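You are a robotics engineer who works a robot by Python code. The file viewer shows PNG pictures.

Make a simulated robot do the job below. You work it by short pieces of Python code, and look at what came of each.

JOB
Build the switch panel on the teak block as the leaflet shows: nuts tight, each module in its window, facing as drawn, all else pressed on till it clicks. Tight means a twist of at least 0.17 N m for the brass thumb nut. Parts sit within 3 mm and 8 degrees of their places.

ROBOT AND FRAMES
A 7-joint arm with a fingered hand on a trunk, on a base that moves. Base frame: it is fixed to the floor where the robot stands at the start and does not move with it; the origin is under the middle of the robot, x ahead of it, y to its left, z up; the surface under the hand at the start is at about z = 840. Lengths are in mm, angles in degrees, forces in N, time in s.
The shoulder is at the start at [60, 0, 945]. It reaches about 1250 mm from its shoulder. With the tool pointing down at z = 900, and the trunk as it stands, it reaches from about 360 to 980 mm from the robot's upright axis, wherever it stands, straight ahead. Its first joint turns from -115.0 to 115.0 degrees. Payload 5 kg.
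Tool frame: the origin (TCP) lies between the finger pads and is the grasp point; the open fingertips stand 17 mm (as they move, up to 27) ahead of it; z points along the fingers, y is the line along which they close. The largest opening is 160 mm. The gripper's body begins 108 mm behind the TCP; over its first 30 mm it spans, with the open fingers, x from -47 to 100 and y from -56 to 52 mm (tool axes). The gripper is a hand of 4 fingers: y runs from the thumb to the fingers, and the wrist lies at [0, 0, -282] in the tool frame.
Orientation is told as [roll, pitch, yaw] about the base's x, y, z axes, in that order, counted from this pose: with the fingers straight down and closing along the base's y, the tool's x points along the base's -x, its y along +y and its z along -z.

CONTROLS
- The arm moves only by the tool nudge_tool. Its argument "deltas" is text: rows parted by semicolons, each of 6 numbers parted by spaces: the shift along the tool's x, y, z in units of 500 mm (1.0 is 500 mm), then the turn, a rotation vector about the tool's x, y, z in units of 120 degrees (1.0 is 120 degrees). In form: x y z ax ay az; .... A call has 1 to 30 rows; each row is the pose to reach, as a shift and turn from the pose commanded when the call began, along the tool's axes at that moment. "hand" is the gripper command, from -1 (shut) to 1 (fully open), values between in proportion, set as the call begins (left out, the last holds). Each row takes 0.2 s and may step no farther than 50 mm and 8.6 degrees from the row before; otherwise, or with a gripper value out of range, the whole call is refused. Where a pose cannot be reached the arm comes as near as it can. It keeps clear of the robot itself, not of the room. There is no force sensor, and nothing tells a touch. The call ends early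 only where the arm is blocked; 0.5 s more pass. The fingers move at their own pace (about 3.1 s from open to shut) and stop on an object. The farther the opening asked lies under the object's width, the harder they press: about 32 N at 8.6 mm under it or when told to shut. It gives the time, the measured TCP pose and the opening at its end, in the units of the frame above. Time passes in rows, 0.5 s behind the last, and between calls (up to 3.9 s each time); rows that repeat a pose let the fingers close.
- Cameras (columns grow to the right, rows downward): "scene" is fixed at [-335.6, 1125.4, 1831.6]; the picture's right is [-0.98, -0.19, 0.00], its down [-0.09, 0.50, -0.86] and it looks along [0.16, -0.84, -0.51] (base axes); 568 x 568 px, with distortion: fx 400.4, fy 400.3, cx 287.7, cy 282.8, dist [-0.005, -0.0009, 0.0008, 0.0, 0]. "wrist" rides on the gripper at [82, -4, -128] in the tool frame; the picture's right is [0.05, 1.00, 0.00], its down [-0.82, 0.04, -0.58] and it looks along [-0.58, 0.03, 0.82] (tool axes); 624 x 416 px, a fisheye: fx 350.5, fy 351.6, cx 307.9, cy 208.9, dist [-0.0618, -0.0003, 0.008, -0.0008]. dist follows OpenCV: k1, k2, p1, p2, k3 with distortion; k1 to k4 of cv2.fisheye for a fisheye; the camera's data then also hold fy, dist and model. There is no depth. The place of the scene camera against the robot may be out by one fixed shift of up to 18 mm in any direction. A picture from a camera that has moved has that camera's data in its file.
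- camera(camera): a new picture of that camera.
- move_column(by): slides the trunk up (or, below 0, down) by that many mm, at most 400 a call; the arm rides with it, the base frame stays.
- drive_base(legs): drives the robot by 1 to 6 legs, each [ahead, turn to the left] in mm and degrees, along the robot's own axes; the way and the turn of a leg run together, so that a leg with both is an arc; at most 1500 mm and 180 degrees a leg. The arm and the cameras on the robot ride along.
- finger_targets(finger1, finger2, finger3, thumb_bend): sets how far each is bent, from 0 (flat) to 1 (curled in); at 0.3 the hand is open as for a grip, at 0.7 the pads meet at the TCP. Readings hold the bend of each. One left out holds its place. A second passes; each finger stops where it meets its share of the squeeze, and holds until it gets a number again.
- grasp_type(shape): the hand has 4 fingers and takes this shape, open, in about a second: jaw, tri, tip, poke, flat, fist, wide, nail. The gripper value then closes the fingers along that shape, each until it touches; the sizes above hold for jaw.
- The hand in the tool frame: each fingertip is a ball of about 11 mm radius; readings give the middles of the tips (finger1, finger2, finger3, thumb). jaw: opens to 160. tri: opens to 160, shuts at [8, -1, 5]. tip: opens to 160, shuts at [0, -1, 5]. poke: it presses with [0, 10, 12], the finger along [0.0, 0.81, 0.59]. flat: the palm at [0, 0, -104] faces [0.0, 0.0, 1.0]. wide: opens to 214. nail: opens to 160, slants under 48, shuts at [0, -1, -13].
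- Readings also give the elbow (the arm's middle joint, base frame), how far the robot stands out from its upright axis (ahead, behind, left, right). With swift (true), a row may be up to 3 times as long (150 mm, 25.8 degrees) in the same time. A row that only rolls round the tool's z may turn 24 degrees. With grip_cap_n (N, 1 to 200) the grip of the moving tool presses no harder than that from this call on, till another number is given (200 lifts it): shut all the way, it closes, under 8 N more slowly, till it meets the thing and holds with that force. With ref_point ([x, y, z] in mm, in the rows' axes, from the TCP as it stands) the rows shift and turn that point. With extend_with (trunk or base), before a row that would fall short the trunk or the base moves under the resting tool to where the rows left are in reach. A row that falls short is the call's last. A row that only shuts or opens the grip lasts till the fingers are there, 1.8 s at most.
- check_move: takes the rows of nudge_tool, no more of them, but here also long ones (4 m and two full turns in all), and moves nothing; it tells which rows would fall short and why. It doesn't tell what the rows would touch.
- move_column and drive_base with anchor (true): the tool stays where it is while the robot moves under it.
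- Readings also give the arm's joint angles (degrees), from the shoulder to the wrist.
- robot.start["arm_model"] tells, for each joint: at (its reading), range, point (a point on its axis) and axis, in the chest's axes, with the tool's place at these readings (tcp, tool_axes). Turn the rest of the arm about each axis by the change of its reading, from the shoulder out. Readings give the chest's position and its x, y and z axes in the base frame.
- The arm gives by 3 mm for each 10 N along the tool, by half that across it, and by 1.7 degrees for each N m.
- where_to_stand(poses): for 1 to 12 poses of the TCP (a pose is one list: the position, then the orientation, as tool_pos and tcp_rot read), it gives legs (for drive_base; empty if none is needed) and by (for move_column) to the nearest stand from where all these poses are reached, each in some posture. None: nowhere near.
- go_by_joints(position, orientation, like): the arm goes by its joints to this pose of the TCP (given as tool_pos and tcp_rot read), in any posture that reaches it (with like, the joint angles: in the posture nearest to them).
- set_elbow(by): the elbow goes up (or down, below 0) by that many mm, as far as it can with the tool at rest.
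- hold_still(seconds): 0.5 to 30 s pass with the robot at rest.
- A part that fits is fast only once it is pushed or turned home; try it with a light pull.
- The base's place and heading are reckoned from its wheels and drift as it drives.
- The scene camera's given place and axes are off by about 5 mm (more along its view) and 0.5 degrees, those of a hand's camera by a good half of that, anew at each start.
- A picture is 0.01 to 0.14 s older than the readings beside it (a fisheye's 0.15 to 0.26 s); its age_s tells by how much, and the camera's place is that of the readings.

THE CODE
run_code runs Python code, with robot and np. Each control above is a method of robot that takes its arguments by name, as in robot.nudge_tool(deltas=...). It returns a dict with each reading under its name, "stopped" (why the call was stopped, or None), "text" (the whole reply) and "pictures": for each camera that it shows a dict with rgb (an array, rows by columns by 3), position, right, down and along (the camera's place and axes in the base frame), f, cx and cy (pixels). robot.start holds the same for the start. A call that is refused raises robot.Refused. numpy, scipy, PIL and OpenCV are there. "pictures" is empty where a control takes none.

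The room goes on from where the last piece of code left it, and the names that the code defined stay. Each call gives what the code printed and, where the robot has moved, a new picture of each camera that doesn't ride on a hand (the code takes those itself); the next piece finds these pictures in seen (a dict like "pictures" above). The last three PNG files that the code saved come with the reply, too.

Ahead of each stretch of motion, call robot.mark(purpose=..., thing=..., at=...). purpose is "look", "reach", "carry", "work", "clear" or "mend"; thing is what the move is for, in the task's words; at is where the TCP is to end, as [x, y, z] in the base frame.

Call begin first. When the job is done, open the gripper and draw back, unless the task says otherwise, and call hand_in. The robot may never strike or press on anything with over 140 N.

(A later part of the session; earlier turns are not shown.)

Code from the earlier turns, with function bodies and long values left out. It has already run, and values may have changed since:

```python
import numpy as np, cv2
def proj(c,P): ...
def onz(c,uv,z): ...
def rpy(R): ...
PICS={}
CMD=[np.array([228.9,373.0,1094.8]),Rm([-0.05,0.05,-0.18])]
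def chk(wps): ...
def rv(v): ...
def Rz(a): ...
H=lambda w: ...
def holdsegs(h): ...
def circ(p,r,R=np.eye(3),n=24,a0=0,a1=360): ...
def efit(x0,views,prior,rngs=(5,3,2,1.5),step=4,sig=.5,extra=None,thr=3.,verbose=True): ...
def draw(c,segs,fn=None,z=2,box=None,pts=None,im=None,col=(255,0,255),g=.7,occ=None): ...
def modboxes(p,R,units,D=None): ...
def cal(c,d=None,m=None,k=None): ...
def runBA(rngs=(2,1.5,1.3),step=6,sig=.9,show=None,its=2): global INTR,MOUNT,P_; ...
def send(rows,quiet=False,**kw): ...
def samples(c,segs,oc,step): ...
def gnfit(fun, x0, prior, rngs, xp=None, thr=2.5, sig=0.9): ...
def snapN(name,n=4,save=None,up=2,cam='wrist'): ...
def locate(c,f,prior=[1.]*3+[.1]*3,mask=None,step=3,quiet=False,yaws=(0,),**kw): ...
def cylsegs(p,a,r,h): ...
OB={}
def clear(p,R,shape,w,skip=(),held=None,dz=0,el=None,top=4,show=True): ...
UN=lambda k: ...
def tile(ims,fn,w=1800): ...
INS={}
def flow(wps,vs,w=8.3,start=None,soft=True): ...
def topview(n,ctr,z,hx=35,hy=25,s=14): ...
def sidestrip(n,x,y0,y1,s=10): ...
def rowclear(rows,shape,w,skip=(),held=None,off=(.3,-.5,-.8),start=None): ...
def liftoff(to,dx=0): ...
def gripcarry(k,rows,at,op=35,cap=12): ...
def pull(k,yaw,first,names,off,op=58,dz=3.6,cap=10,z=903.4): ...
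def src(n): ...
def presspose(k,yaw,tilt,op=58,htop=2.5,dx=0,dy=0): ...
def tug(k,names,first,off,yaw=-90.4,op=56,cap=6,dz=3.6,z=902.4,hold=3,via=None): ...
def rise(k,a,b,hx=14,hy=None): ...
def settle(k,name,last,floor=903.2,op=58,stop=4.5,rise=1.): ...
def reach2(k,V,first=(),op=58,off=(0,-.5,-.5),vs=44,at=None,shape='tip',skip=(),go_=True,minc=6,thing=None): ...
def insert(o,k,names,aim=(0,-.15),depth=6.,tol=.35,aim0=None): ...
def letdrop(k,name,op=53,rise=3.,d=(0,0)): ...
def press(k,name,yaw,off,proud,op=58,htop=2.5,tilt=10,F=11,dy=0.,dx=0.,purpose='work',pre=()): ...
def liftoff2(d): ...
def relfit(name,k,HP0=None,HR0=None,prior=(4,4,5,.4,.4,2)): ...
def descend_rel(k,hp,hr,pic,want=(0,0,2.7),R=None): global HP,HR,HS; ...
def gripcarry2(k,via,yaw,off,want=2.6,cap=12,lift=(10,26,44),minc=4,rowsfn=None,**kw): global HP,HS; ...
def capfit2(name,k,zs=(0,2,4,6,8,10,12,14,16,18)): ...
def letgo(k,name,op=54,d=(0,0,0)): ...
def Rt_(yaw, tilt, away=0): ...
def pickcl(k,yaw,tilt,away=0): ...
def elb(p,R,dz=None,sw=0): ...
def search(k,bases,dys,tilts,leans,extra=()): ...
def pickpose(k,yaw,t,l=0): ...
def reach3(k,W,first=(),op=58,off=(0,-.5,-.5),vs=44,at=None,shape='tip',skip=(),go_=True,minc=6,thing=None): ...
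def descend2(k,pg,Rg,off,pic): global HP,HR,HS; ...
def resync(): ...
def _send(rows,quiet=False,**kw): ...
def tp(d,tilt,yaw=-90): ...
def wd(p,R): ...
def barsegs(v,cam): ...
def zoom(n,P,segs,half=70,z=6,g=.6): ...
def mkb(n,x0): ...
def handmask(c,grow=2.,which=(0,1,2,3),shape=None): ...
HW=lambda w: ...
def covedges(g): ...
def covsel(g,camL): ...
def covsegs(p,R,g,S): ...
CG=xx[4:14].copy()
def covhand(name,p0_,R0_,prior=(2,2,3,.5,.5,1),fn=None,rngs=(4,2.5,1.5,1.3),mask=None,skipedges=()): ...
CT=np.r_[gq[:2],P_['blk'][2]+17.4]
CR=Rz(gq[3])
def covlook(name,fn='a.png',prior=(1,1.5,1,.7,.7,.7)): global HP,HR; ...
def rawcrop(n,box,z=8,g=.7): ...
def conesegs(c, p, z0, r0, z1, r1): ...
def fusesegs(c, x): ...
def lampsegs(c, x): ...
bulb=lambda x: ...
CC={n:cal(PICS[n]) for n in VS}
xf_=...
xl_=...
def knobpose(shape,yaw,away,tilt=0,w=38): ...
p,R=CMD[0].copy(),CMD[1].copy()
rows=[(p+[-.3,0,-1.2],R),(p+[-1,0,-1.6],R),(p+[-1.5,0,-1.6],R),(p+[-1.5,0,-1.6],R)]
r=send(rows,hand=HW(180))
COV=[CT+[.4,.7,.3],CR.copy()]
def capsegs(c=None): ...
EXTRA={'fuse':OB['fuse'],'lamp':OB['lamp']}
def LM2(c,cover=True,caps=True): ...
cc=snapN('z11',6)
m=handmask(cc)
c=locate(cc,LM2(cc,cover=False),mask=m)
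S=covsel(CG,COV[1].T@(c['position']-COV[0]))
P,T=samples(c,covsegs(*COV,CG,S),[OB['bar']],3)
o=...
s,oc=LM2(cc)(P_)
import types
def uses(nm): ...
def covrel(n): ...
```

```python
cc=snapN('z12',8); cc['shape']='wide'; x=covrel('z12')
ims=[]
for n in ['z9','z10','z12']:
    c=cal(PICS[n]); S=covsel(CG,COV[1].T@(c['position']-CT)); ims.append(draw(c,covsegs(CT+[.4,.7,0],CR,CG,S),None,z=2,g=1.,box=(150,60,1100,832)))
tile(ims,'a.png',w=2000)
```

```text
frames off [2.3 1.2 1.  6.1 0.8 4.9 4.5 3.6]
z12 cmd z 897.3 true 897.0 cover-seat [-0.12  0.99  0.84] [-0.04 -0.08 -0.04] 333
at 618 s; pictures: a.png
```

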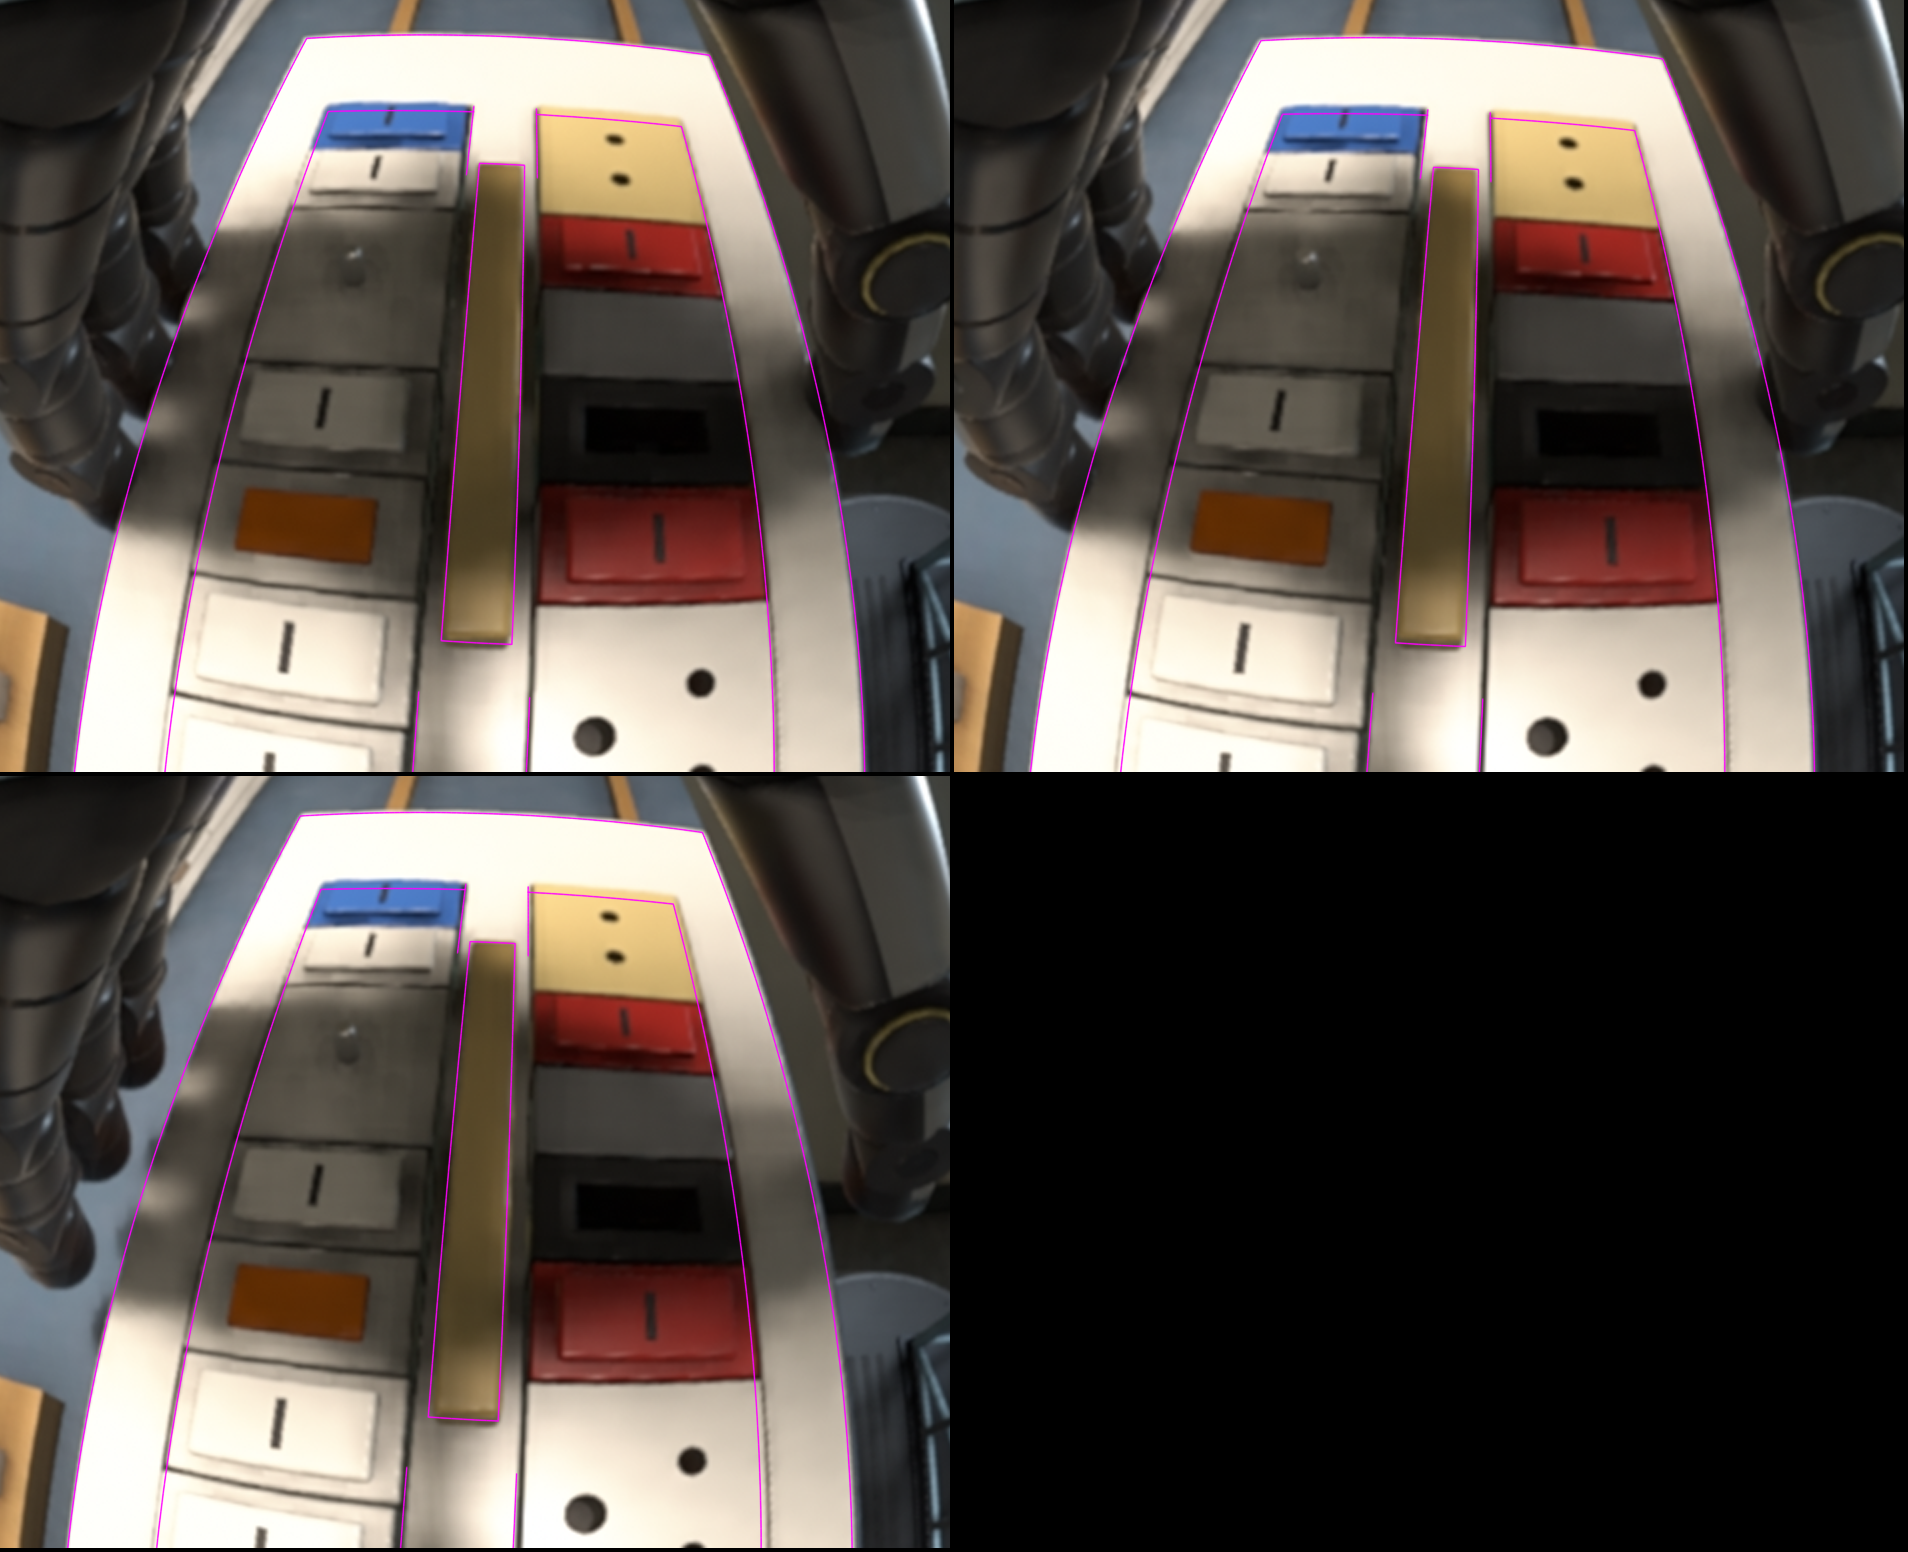

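```python
def rect_img(c,z,x0=225,x1=420,y0=-200,y1=75,s=4):
    X,Y=np.meshgrid(np.arange(x1,x0,-1/s),np.arange(y0,y1,1/s)); uv=proj(c,np.c_[X.ravel(),Y.ravel(),np.full(X.size,z)]).astype(np.float32)
    return cv2.remap(c['rgb'].astype(np.float32),uv[:,0].reshape(X.shape),uv[:,1].reshape(X.shape),cv2.INTER_CUBIC)
def featsegs():
    s=[]
    for k,(p,R) in INS.items():
        if k in('wh1','wh2','wh3','wh4','blue','redA','redB'): pass
    return s
from scipy.optimize import least_squares
# photometric alignment on cap interiors only
def cap_pts():
    P=[]
    for k,(p,R) in INS.items():
        h=modboxes(p,R,UN(k))[0][2]; z=2.5 if k in('wh1','wh2','wh3','wh4','blue','redA','redB') else 0
        hx=h[0]-3; 
        X,Y=np.meshgrid(np.arange(-hx,hx,.6),np.arange(-h[1],h[1],.6)); P.append(p+np.c_[X.ravel(),Y.ravel(),np.zeros(X.size)]@R.T)
    P=np.vstack(P); return P[(P[:,1]<52)&(P[:,1]>-128)]
CP=cap_pts()
def dog(n):
    g=np.log(PICS[n]['rgb'].astype(np.float32)+25); return cv2.GaussianBlur(g,(0,0),.8)-cv2.GaussianBlur(g,(0,0),2.5)
from scipy.ndimage import map_coordinates
def samp(D,uv): return np.concatenate([map_coordinates(D[...,i],[uv[:,1],uv[:,0]],order=1,mode='nearest') for i in range(3)])
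cref=cal(PICS['z10']); ref=samp(dog('z10'),proj(cref,CP)); al={}
for n in ['z7','z8','z9','z10','z12']:
    D=dog(n); d0=PICS[n]['d'].copy()
    s=least_squares(lambda x:np.r_[samp(D,proj(cal(PICS[n],d0+x),CP))-ref,x[3:]*.5],np.zeros(6),diff_step=None,loss='soft_l1',f_scale=.02,jac=lambda x:(lambda f:(lambda r0:np.array([(f(x+.02*e)-r0)/.02 for e in np.eye(6)]).T)(f(x)))(lambda x:np.r_[samp(D,proj(cal(PICS[n],d0+x),CP))-ref,x[3:]*.5]),max_nfev=15)
    c=cal(PICS[n],d0+s.x); al[n]=c
    S=[q for q in covsel(CG,COV[1].T@(c['position']-COV[0]))]; segs=covsegs(CT,CR,CG,S)
    out=[]
    for (a,b) in segs:
        P,T=samples(c,[(a,b)],None,2)
        if len(P)<3: continue
        e,nn,ok=search(c,P,T,3,2.)
        if ok.sum()<3: continue
        q=np.array([onz(c,e[ok],a[2])]).reshape(-1,3); ax=0 if abs(T[0][1])>.9 else 1
        out.append('%s%.0f:%.2f'%('xy'[ax],a[ax],np.median(q[:,ax]-P[ok][:,ax])))
    print(n,np.round(s.x,2),out)
```

```text
z7 [ 1.55 -0.08 -0.27 -0.12  0.16  0.01] ['x242:-0.11', 'y-185:-1.89', 'x263:-0.93', 'x311:0.87', 'x312:-0.57', 'x315:0.33', 'y-93:-0.30', 'x399:1.28', 'x379:0.91', 'x331:0.57', 'y-136:1.96', 'x332:0.28', 'x327:0.53', 'y28:0.12']
z8 [ 0.53 -0.15 -0.44 -0.11  0.04 -0.04] ['x242:0.69', 'y-185:-0.51', 'x263:-0.52', 'x311:1.04', 'x312:-0.45', 'x315:0.61', 'y-93:0.29', 'x399:1.12', 'x379:0.94', 'x331:0.75', 'y-136:-2.95', 'x332:0.44', 'x327:0.80', 'y28:-0.54']
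z9 [-0.02 -0.12 -0.04 -0.02  0.01  0.  ] ['x242:0.60', 'y-185:-0.55', 'x263:-0.54', 'x311:1.13', 'x312:-0.32', 'x315:0.58', 'y-93:0.31', 'x399:1.01', 'x379:0.90', 'x331:0.72', 'x332:0.40', 'x327:0.69', 'y28:-0.14']
z10 [0. 0. 0. 0. 0. 0.] ['x242:0.64', 'y-185:-0.47', 'x263:-0.53', 'x311:1.09', 'x312:-0.39', 'x315:0.59', 'y-93:0.38', 'x399:1.03', 'x379:0.89', 'x331:0.71', 'y-136:-3.20', 'x332:0.43', 'x327:0.68', 'y28:-0.26']
z12 [ 0.78 -0.37 -0.75 -0.15  0.02  0.1 ] ['x242:0.51', 'y-185:-0.47', 'x263:-0.57', 'x311:0.97', 'x312:-0.38', 'x315:0.57', 'y-93:0.49', 'x399:0.65', 'x379:0.90', 'x331:0.67', 'y-136:-3.00', 'x332:0.43', 'x327:0.66', 'y28:-0.11']
at 618 s; pictures: none, as the robot has not moved
```

```python
def covonly(cam):
    S=covsel(CG,COV[1].T@(cam-COV[0])); segs=covsegs(*COV,CG,S); o=[]
    for a,b in segs:
        l=(np.array([a,b])-COV[0])@COV[1]
        if l[0,2]>8 or np.abs(l[:,0]).min()>75 and abs(l[0,0]-l[1,0])<1 or np.abs(l[:,1]).min()>150 and abs(l[0,1]-l[1,1])<1: o.append((a,b))
    return o
def colsegs():
    s=[]
    for k,sides in (('redA','lrfn'),('redB','lrfn'),('yel','lrfn'),('blue','lrfn'),('black','fn'),('grey','fn')):
        p,R=INS[k]; h=modboxes(p,R,UN(k))[0][2]
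        E={'r':(-h[0],-h[1],h[0],-h[1]),'l':(-h[0],h[1],h[0],h[1]),'n':(-h[0],-h[1],-h[0],h[1]),'f':(h[0],-h[1],h[0],h[1])}
        s+=[(p+R@[E[q][0],E[q][1],0],p+R@[E[q][2],E[q][3],0]) for q in sides if q in 'lr']
    return s
def LM2(c,caps=True):
    def g(P):
        cam=cal(c,np.zeros(6))['position']
        s=holdsegs(P['hold'])+[((P['tab'][1],-510,P['tab'][4]),(P['tab'][1],150,P['tab'][4]))]+covonly(cam)+(colsegs() if caps else [])
        oc=[OB['leaf'],(np.array([321.8,-31.9,858]),np.eye(3),np.array([76,150,19.])),(OB['cover'][0],OB['cover'][1],OB['cover'][2]-[.5,.5,1.]),(OB['bar'][0],OB['bar'][1],OB['bar'][2]-[.6,.6,.6])]+list(EXTRA.values())
        return s,oc
    return g
def slotsegs(x,z=897.45): # cx,cy,L,W
    R=Rz(-.35); p=np.array([x[0],x[1],z]); Q=[p+R@[a*x[2]/2,b*x[3]/2,0] for a,b in((-1,-1),(1,-1),(1,1),(-1,1))]; return [(Q[i],Q[(i+1)%4]) for i in range(4)]
for n in ['z9','z10','z12']:
    cc=PICS[n]; c=locate(cc,LM2(cc),mask=handmask(cc))
    x,sd=efit([287.6,-19.7,27.5,10.6],[lambda x:(c,slotsegs(x))],[2,2,2,2],rngs=(3,2,1.5),step=1,thr=.7); print('slot',x)
    for y0 in(-99.8,-118.8):
        x,sd=efit([287.1,y0,2.4],[lambda x:(c,circ([x[0],x[1],897.45],x[2],n=16))],[2,2,1],rngs=(3,2,1.5),step=1,thr=2,verbose=False); print(' hole',x)
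ims=[topview('z12',(287.6,-19.7),897.45,hx=30,hy=20,s=12),topview('z12',(287.1,-109.3),897.45,hx=30,hy=25,s=12),zoom('z12',(355.5,-58.5,902),cylsegs(np.array([355.5,-58.5,902.5]),[0,0,1.],3,5),half=40,z=14,g=.8),zoom('z12',(355.5,-58.5,902),[],half=40,z=14,g=.8)]
tile(ims,'a.png',w=1600)
```

```text
vis-cmd [-0.2  -0.46  8.15] [ 0.14 -0.2   0.11] sd [0.04 0.08 0.07] score 333/406 0.17
n,med|r| [(66, 0.18)]
slot [288.15 -19.66  27.03  10.97]
 hole [287.57 -99.68   2.42]
 hole [ 287.41 -118.56    2.43]
vis-cmd [-0.24 -0.52 -1.42] [0.13 0.04 0.13] sd [0.04 0.09 0.08] score 325/400 0.17
n,med|r| [(66, 0.26)]
slot [288.16 -19.74  27.05  10.97]
 hole [287.47 -99.7    2.44]
 hole [ 287.48 -118.7     2.49]
vis-cmd [-0.28 -0.73 -0.78] [0.11 0.   0.13] sd [0.04 0.08 0.07] score 352/432 0.19
n,med|r| [(66, 0.14)]
slot [288.3  -19.78  27.16  10.85]
 hole [287.52 -99.74   2.43]
 hole [ 287.45 -118.7     2.43]
at 618 s; pictures: a.png
```

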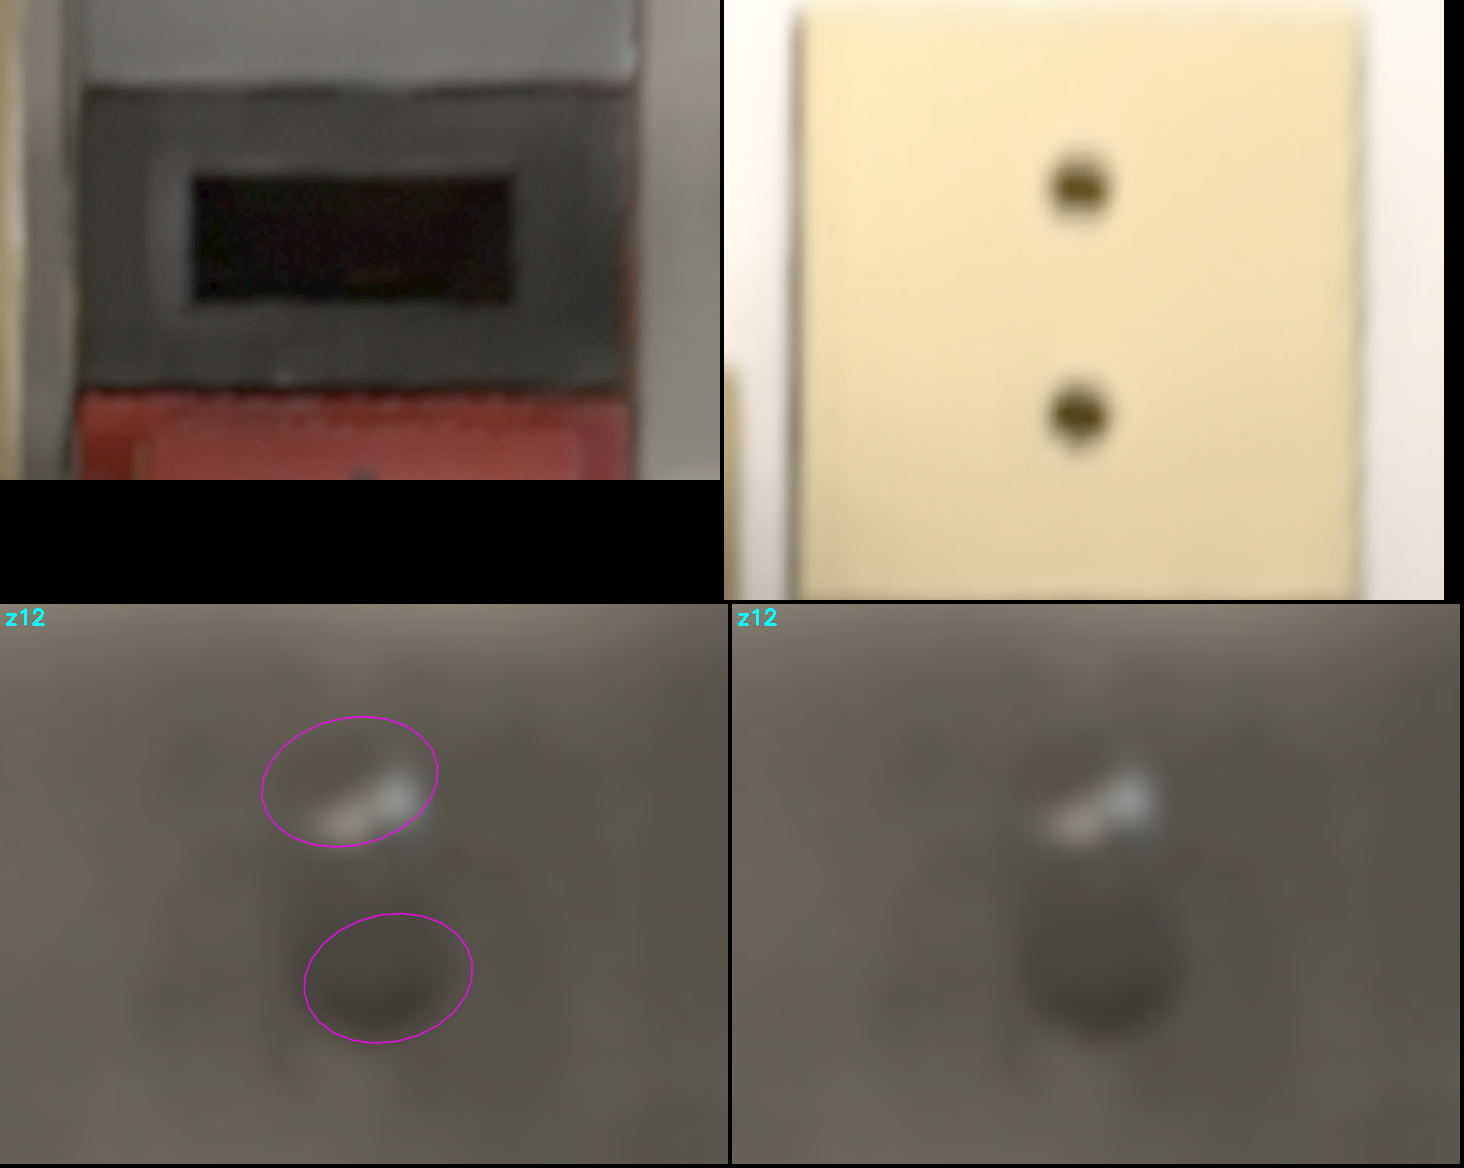

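```python
SLOT=np.array([288.2,-19.73,897.45]); HOLES=np.array([[287.52,-99.71,897.45],[287.45,-118.66,897.45]])
p,R=CMD[0].copy(),CMD[1].copy(); p=p+[1.,0,0]
robot.mark(purpose='work',thing='white cover, light pull',at=[323,-32,900])
rows=[(p,R)]*4+[(p+[0,0,1.2],R),(p+[0,0,2.6],R),(p+[0,0,3.2],R),(p+[0,0,3.2],R)]
r=send(rows,hand=HW(130),grip_cap_n=32); print(r['fingertips'])
cc=snapN('z13',6); cc['shape']='wide'; c=locate(cc,LM2(cc),mask=handmask(cc))
def covcheck(n):
    D=dog(n); d0=PICS[n]['d'].copy(); f=lambda x:np.r_[samp(D,proj(cal(PICS[n],d0+x),CP))-ref,x[3:]*.5]
    s=least_squares(f,np.zeros(6),loss='soft_l1',f_scale=.02,jac=lambda x:(lambda r0:np.array([(f(x+.02*e)-r0)/.02 for e in np.eye(6)]).T)(f(x)),max_nfev=15)
    print(n,'caps frame minus cover frame',np.round(s.x,2)); return s.x
cref=cal(PICS['z10']); ref=samp(dog('z10'),proj(cref,CP))
for n in ['z12','z13']: covcheck(n)
```

```text
t 619.6 pos [323.8, -31.1, 900.8] rot [-0.9, 0.2, -90.4] err [0.5 0.1 0.3] [0.  0.2 0.2] w 152.4 stop None
[[30.0, 81.3, 7.0], [0.6, 80.8, 7.3], [-30.1, 82.0, 7.3], [-0.3, -92.9, 4.0]]
frames off [2.1 2.7 2.  0.4 5.1 0.4]
vis-cmd [ 1.5  -0.47 -3.28] [0.08 0.49 0.15] sd [0.05 0.08 0.07] score 324/399 0.20
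z12 caps frame minus cover frame [-0.06 -0.   -0.07 -0.03  0.02 -0.02]
z13 caps frame minus cover frame [-0.26  0.04  0.23  0.04 -0.   -0.03]
at 620 s; pictures: scene
```

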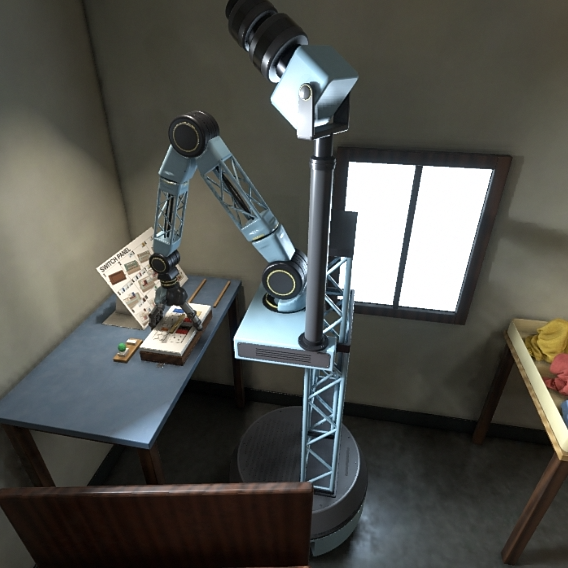

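```python
p,R=CMD[0].copy(),CMD[1].copy()
robot.mark(purpose='clear',thing='white cover',at=[345,-5,938])
g=p+[-1,0,-3]
rows=[(g,R)]*3+[(g+[0,0,6],R),(g+[0,1,20],R),(g+[2,6,33],R),(g+[12,17,40],R),(g+[20,24,41],R),(g+[22,26,41],R)]
r=send(rows,hand=HW(180)); print(r['fingertips'])
r=robot.grasp_type(shape='tip'); LAST=r; print(r['fingertips'],r['tool_pos'])
def look2(name,n=5,fn=None,mask=None,z=2,extra=(),**kw):
    cc=snapN(name,n); cc['shape']=LAST['shape']; m=handmask(cc) if mask is None else mask(cc); c=locate(cc,LM2(cc),mask=m,**kw); print('true',cc['true'][0],rpy(cc['true'][1]))
    if fn: s,oc=LM2(cc)(P_); im=draw(c,s,None,z=z,g=.7,occ=oc,col=(0,255,255)); draw(c,list(extra),fn,z=z,im=im)
    return c
c=look2('a1',fn='a.png',extra=fusesegs(cal(PICS['z12']),xf_))
```

```text
t 621.9 pos [344.3, -5.1, 939.9] rot [-0.7, 0.1, -90.4] err [-0.   0.1  1.4] [-0.1 -0.   0.2] w 179.3 stop None
[[30.1, 100.7, 1.3], [-0.4, 100.8, 0.6], [-29.5, 99.5, -0.3], [-0.5, -103.0, -2.3]]
[[29.9, 123.4, -14.6], [-0.2, 90.6, 6.1], [-30.3, 123.0, -14.3], [-0.2, -92.9, 4.2]] [344.3, -5.2, 939.8]
frames off [1.9 1.9 0.2 1.4 7.4]
vis-cmd [ 1.06 -0.85 -1.35] [ 0.12 -0.07  0.16] sd [0.07 0.11 0.1 ] score 374/456 0.22
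true [345.39  -6.08 937.18] [ -0.66   0.32 -90.46]
at 623 s; pictures: scene, a.png
```

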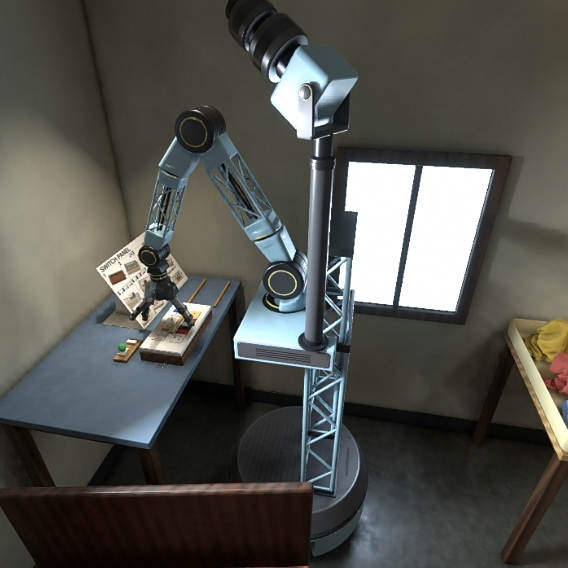

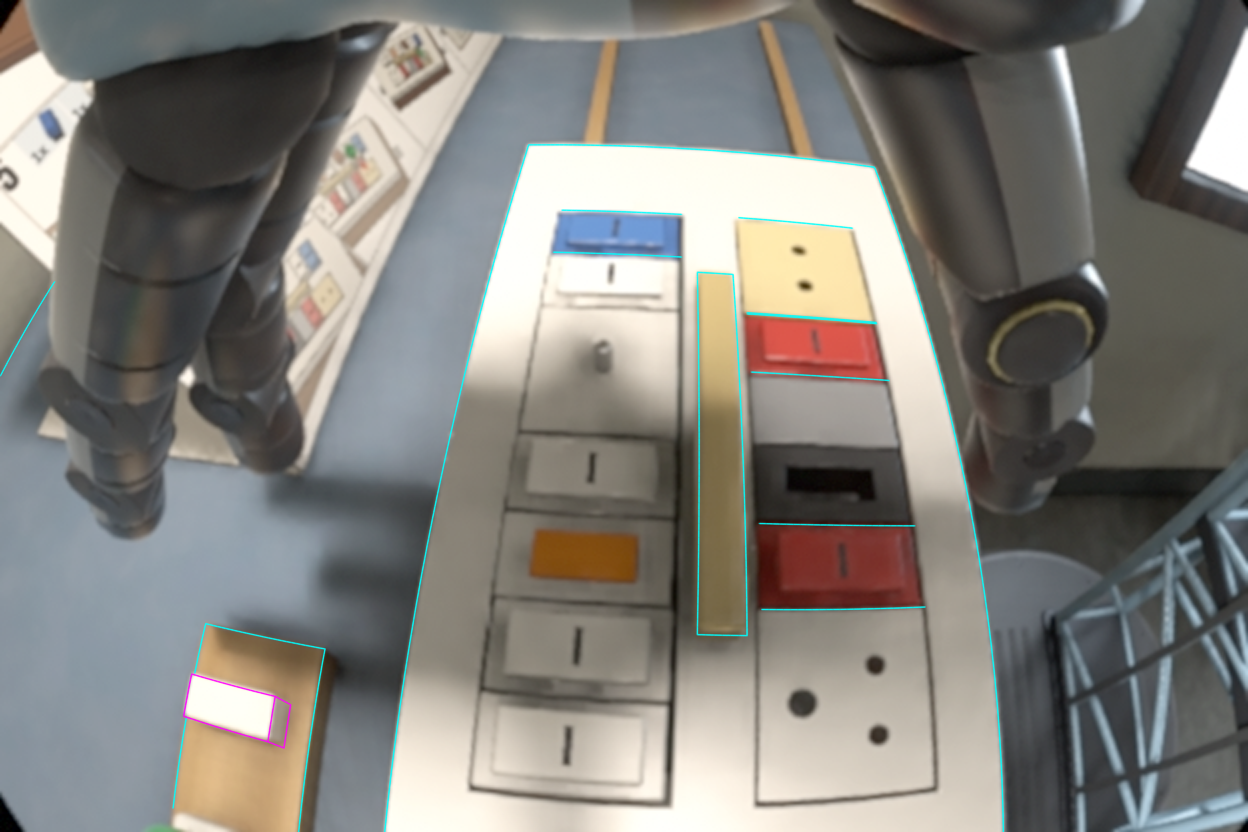

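```python
c=cal(PICS['a1'])
FU=np.array([472.06,58.15,865.3])
RF=Rt_(-90,3); print(RF@[0,1,0],rpy(RF))
def tipmid(w): return np.array([0,0.3,5.6])
GF=FU+[0,0,-.8]-RF@tipmid(36); print(GF)
clear(GF,RF,'tip',48,skip=('fuse',),el=elb(GF,RF),top=5); clear(GF,RF,'tip',35,skip=('fuse',),el=elb(GF,RF),top=5); clear(GF,RF,'tipc',35,skip=('fuse',),el=elb(GF,RF),top=5)
off=np.array([1.,-.8,-1.])
W=[(np.array([385,35,938.]),Rt_(-90.3,1)),(np.array([450,56,925.]),Rt_(-90,2.5)),(GF+[0,0,20],RF)]
rows=flow([(p-off,R) for p,R in W],36)
cl=rowclear(rows,'tip',60,off=off); rowclear(rows[:3],'tip',140,off=off); rowclear(rows[:5],'tip',100,off=off); print(len(rows)); chk(rows)
```

```text
[1.   0.   0.05] [  3.   0. -90.]
[471.47  58.15 870.08]
[471.  58. 870.] [  3.   0. -90.] th/holder 2 f2/holder 3 th/cover 4 th/block 10 th/table 11 el [ 233.   35. 1556.]
[471.  58. 870.] [  3.   0. -90.] th/holder -1 f2/holder 1 th/cover 7 th/table 11 th/block 13 el [ 233.   35. 1556.]
[471.  58. 870.] [  3.   0. -90.] th/holder -1 f2/holder 1 th/cover 7 th/table 11 th/block 13 el [ 233.   35. 1556.]
rows 7 least clearance 2.2 ('th', 'cover') at [453.  55. 914.]
rows 3 least clearance 10.6 ('th', 'bar') at [398.  38. 935.]
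rows 5 least clearance -9.0 ('th', 'cover') at [460.  57. 908.]
7
every row is in reach
fingertips at the last pose, as now bent (base frame): [[594.0, 89.0, 911.0], [562.0, 59.0, 890.0], [593.0, 29.0, 911.0], [378.0, 59.0, 882.0]]
at 623 s; pictures: scene
```

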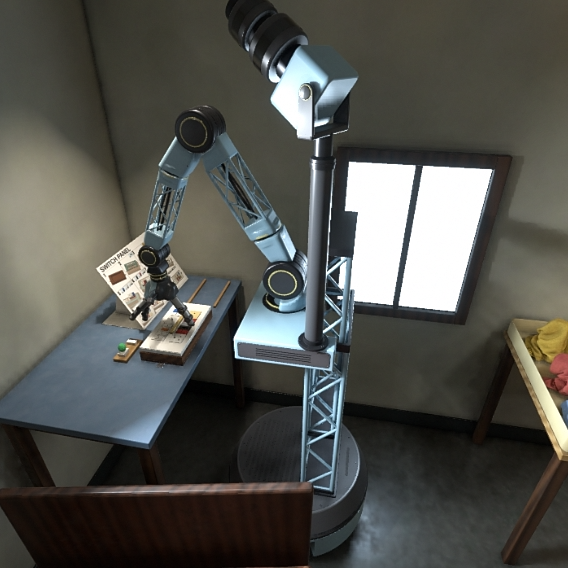

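```python
RF=Rt_(-90,2.); GF=FU+[0,0,-.6]-RF@tipmid(36); print(GF)
clear(GF,RF,'tip',45,skip=('fuse',),el=elb(GF,RF),top=5)
W=[(np.array([385,35,939.]),Rt_(-90.3,.5)),(np.array([450,55,936.]),Rt_(-90,1.5)),(np.array([470,58,922.]),RF),(GF+[0,0,20],RF)]
rows=flow([(p-off,R) for p,R in W],[19,19,14,12])
n=len(rows); print(n)
st=(CMD[0],CMD[1])
for i,rw in enumerate(rows):
    w=max(45,160-10.*(i)); print(i,w,end=' '); rowclear([rw],'tip',w,off=off,start=st); st=rw
```

```text
[471.56  58.15 870.29]
[472.  58. 870.] [  2.   0. -90.] f2/holder 2 th/holder 2 th/cover 6 th/block 12 th/table 12 el [ 235.   35. 1555.]
13
0 160.0 rows 1 least clearance 20.7 ('th', 'i_redA') at [352.   1. 938.]
1 150.0 rows 1 least clearance 20.0 ('th', 'i_redA') at [365.  14. 938.]
2 140.0 rows 1 least clearance 20.0 ('th', 'i_redA') at [369.  19. 938.]
3 130.0 rows 1 least clearance 14.4 ('th', 'bar') at [388.  34. 939.]
4 120.0 rows 1 least clearance 15.1 ('th', 'bar') at [399.  39. 938.]
5 110.0 rows 1 least clearance 17.1 ('th', 'i_wh3') at [429.  48. 937.]
6 100.0 rows 1 least clearance 16.5 ('th', 'i_wh3') at [447.  54. 936.]
7 90.0 rows 1 least clearance 13.8 ('th', 'cover') at [459.  56. 930.]
8 80.0 rows 1 least clearance 12.2 ('th', 'cover') at [470.  58. 922.]
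9 70.0 rows 1 least clearance 10.5 ('th', 'cover') at [471.  58. 910.]
10 60.0 rows 1 least clearance 13.0 ('th', 'cover') at [471.  58. 898.]
11 50.0 rows 1 least clearance 14.7 ('f2', 'fuse') at [471.  58. 892.]
12 45 rows 1 least clearance 12.0 ('f2', 'fuse') at [472.  58. 890.]
at 623 s; pictures: none, as the robot has not moved
```

```python
robot.mark(purpose='reach',thing='white fuse carrier',at=[472,58,870])
r=send(rows,hand=H(45)); print(r['fingertips'])
def fmask(cc): return handmask(cc)
c=look2('a2'); 
x,sd=efit(xf_,[lambda x:(c,fusesegs(c,x))],[2,2,2,.05,.05,.05,.05],rngs=(3,2,1.5),step=1.5); print(x)
s,oc=LM2(PICS['a2'])(P_); im=draw(c,s,None,g=.7,occ=oc,col=(0,255,255)); draw(c,fusesegs(c,xf_),'a.png',im=im)
```

```text
t 625.8 pos [470.0, 59.1, 891.1] rot [1.8, 0.1, -90.1] err [-0.6  0.2 -0.2] [ 0.1  0.2 -0.1] w 44.8 stop None
[[29.8, 125.2, -15.4], [0.6, 31.8, 6.3], [-30.1, 123.1, -13.5], [-0.4, -36.3, 4.0]]
frames off [ 0.5  1.7  0.4  0.5 10.4]
vis-cmd [ 0.35 -1.81 -1.45] [ 0.04  0.09 -0.07] sd [0.06 0.16 0.11] score 286/327 0.12
true [470.92  57.14 889.83] [  1.91   0.04 -90.07]
n,med|r| [(87, 0.21)]
[472.41  56.35  -0.13  35.53  15.6  865.31 853.5 ]
at 626 s; pictures: scene, a.png
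```

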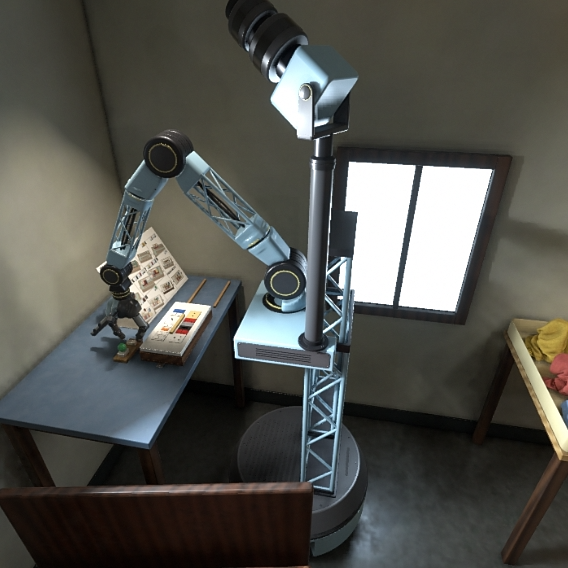

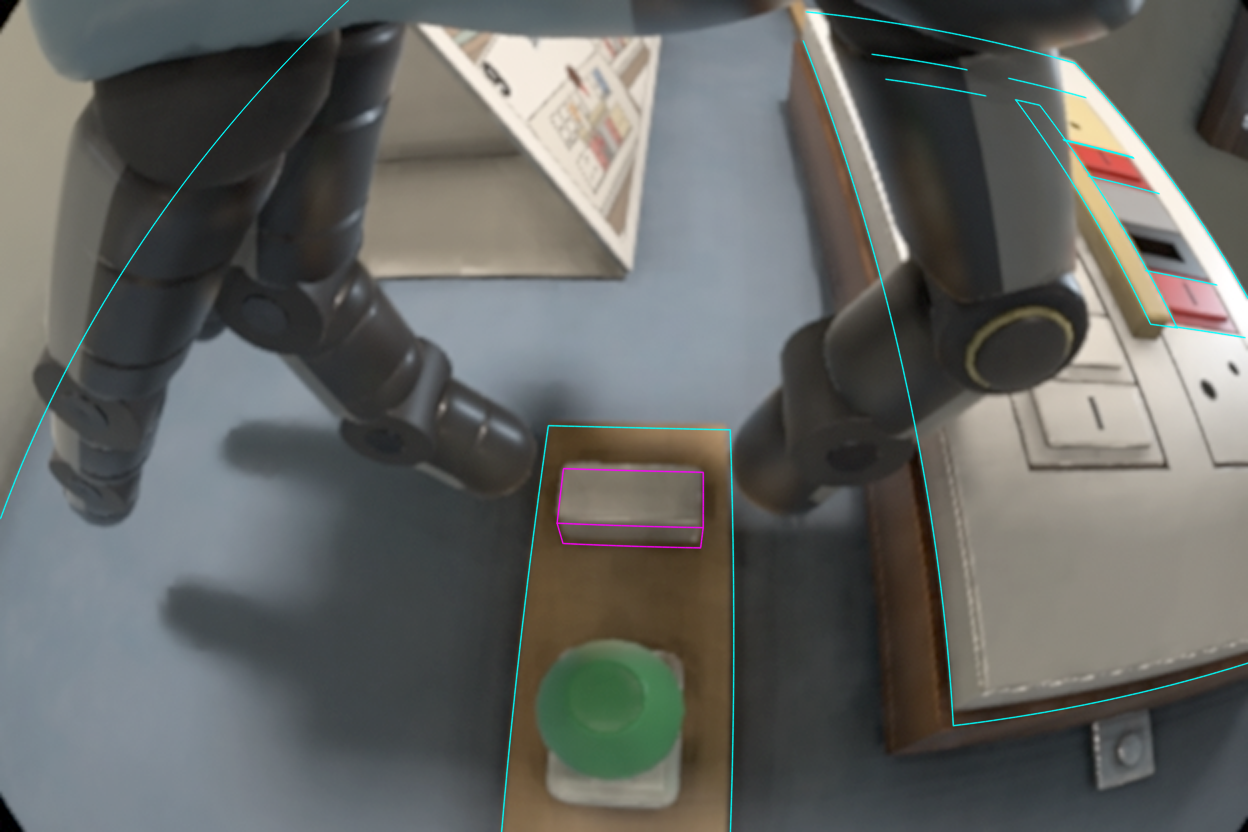

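```python
CC['a2']=cal(PICS['a2']); CC['a1']=cal(PICS['a1'])
ims=[zoom('a2',(472,58,860),fusesegs(c,xf_),half=60,z=12,g=.7),zoom('a2',(472,58,860),[],half=60,z=12,g=.7),zoom('a2',(472,118,870),lampsegs(c,xl_),half=100,z=7,g=.7),zoom('a1',(472,58,860),fusesegs(CC['a1'],xf_),half=60,z=12,g=.9)]
tile(ims,'a.png',w=1900)
for VV in (['a2','a1'],['a2','v1','v2'],['a2','a1','v1','v2','z1','i3','m17','e1','e3']):
    x,sd=efit([472,57.5,0,35.5,15.6,865.5,853.],[lambda x,n=n:(CC[n],fusesegs(CC[n],x),bulb(xl_)) for n in VV],[3,3,3,4,4,4,3],rngs=(3,2,1.5,1.3),step=1.5); print(x)
```

```text
n,med|r| [(71, 0.18), (107, 0.24)]
[472.49  57.4    0.16  35.51  14.99 864.77 855.27]
n,med|r| [(80, 0.53), (97, 0.28), (90, 0.26)]
[471.65  57.39  -0.43  34.54  15.67 866.63 855.31]
n,med|r| [(43, 0.75), (92, 0.5), (102, 0.23), (95, 0.18), (88, 0.5), (62, 0.49), (58, 0.49), (80, 0.23), (96, 0.44)]
[471.93  58.08   0.04  35.23  15.26 865.65 853.35]
at 626 s; pictures: a.png
```

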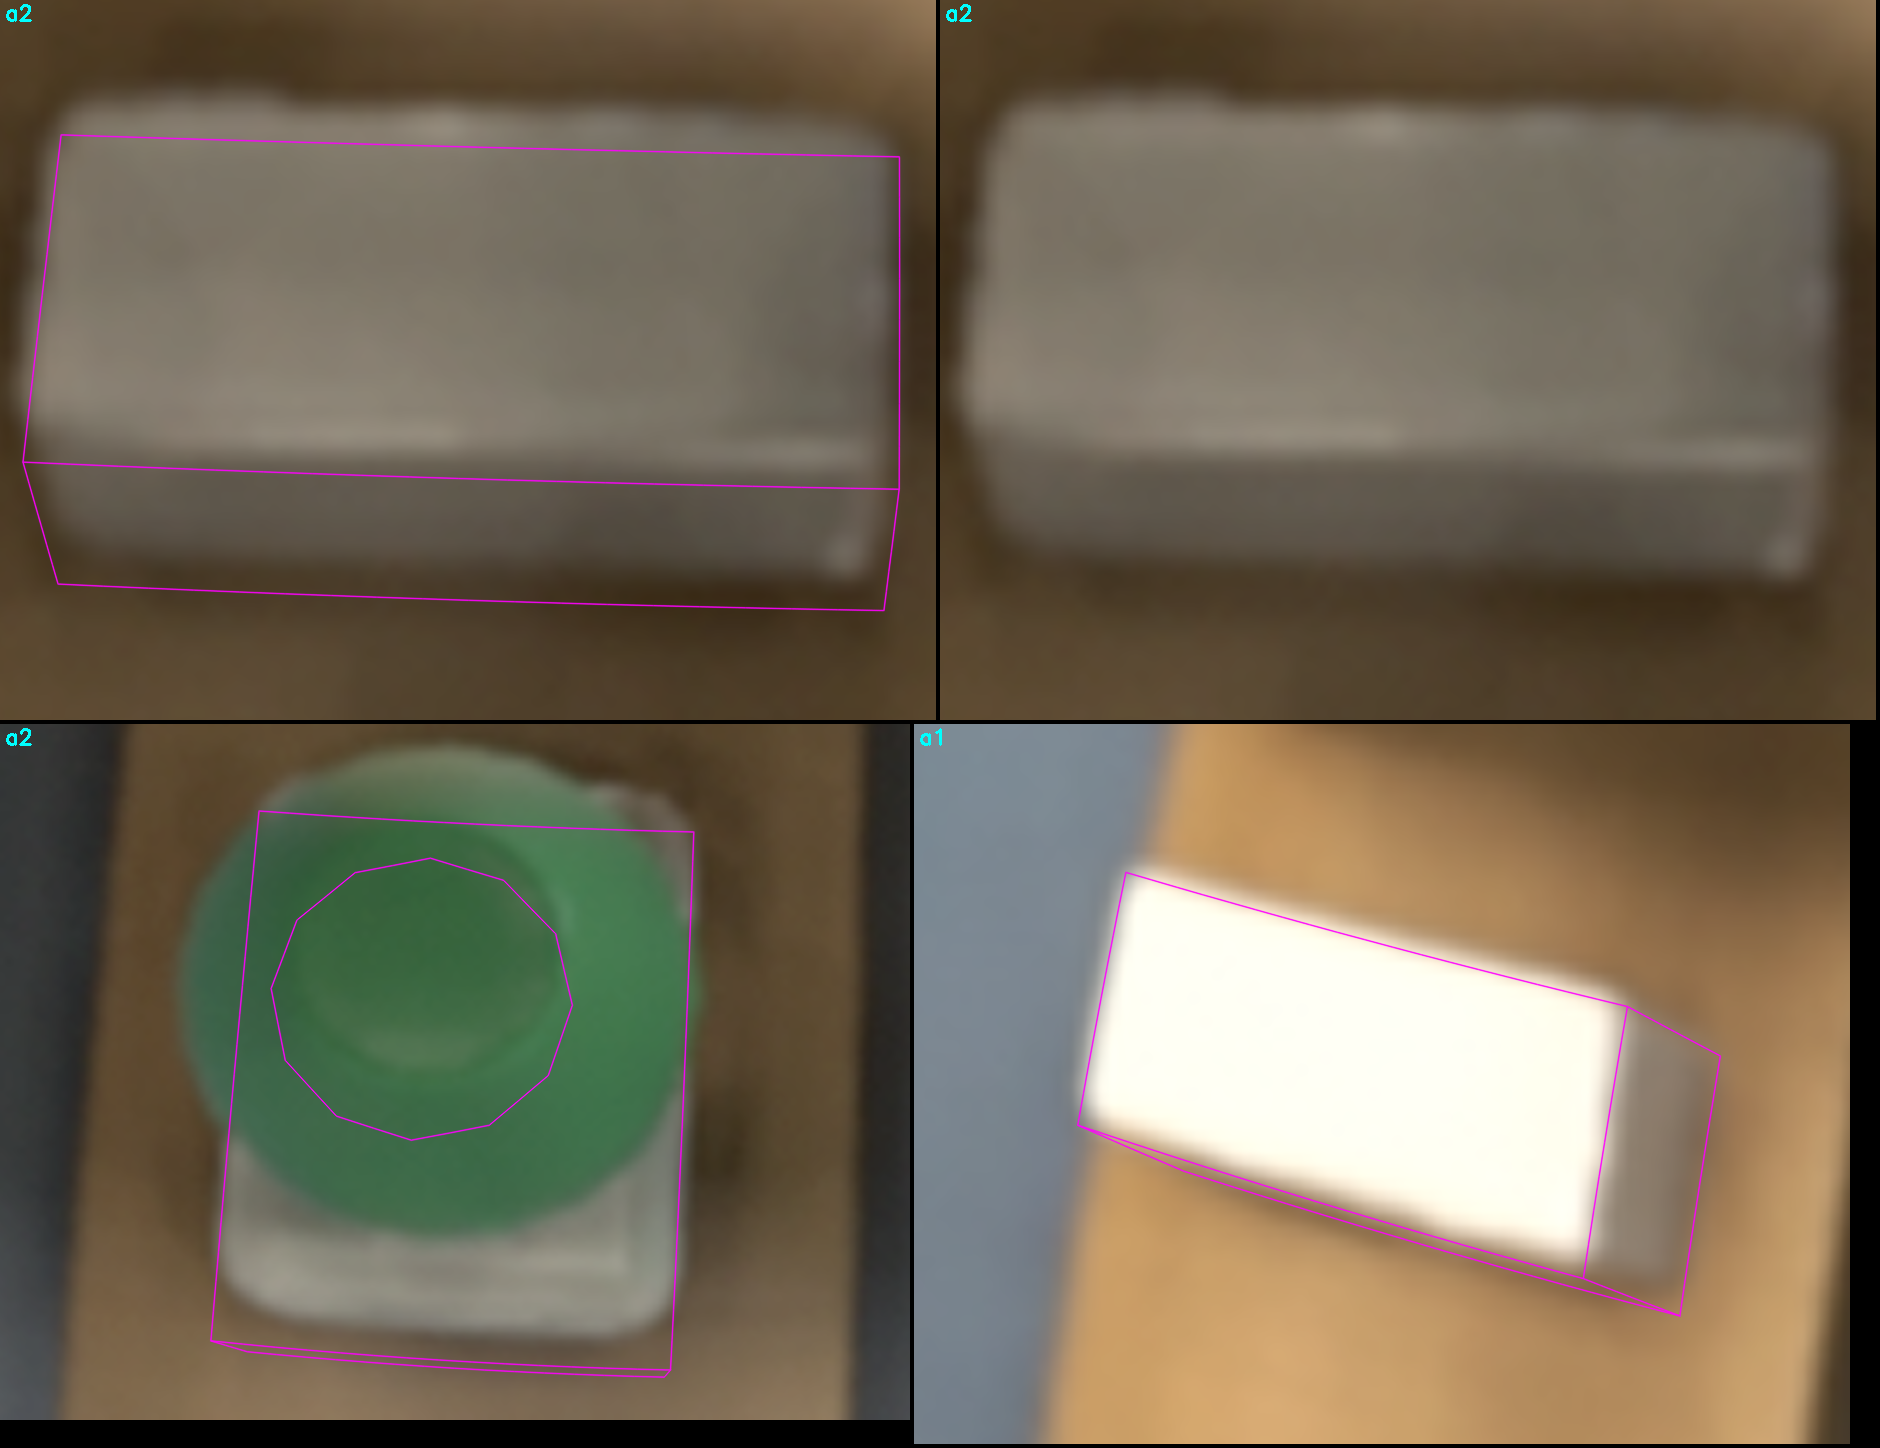

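```python
s,oc=LM2(PICS['a2'])(P_)
ims=[zoom('a2',(472,35,852),s,half=90,z=7,g=.7),zoom('a2',(390,118,890),s,half=90,z=7,g=.7),zoom('a2',(310,10,900),s,half=90,z=7,g=.7),zoom('a2',(360,-150,895),s,half=90,z=7,g=.7),zoom('a1',(472,45,852),s,half=90,z=7,g=.7),zoom('z12',(460,45,852),s,half=90,z=7,g=.7)]
tile(ims,'a.png',w=1700)
print(PICS['a2']['tp'][0],PICS['a2']['d'])
```

```text
[469.81  59.56 892.2 ] [ 1.11 -2.43 -2.37 -0.02 -0.07 -0.02]
at 626 s; pictures: a.png
```

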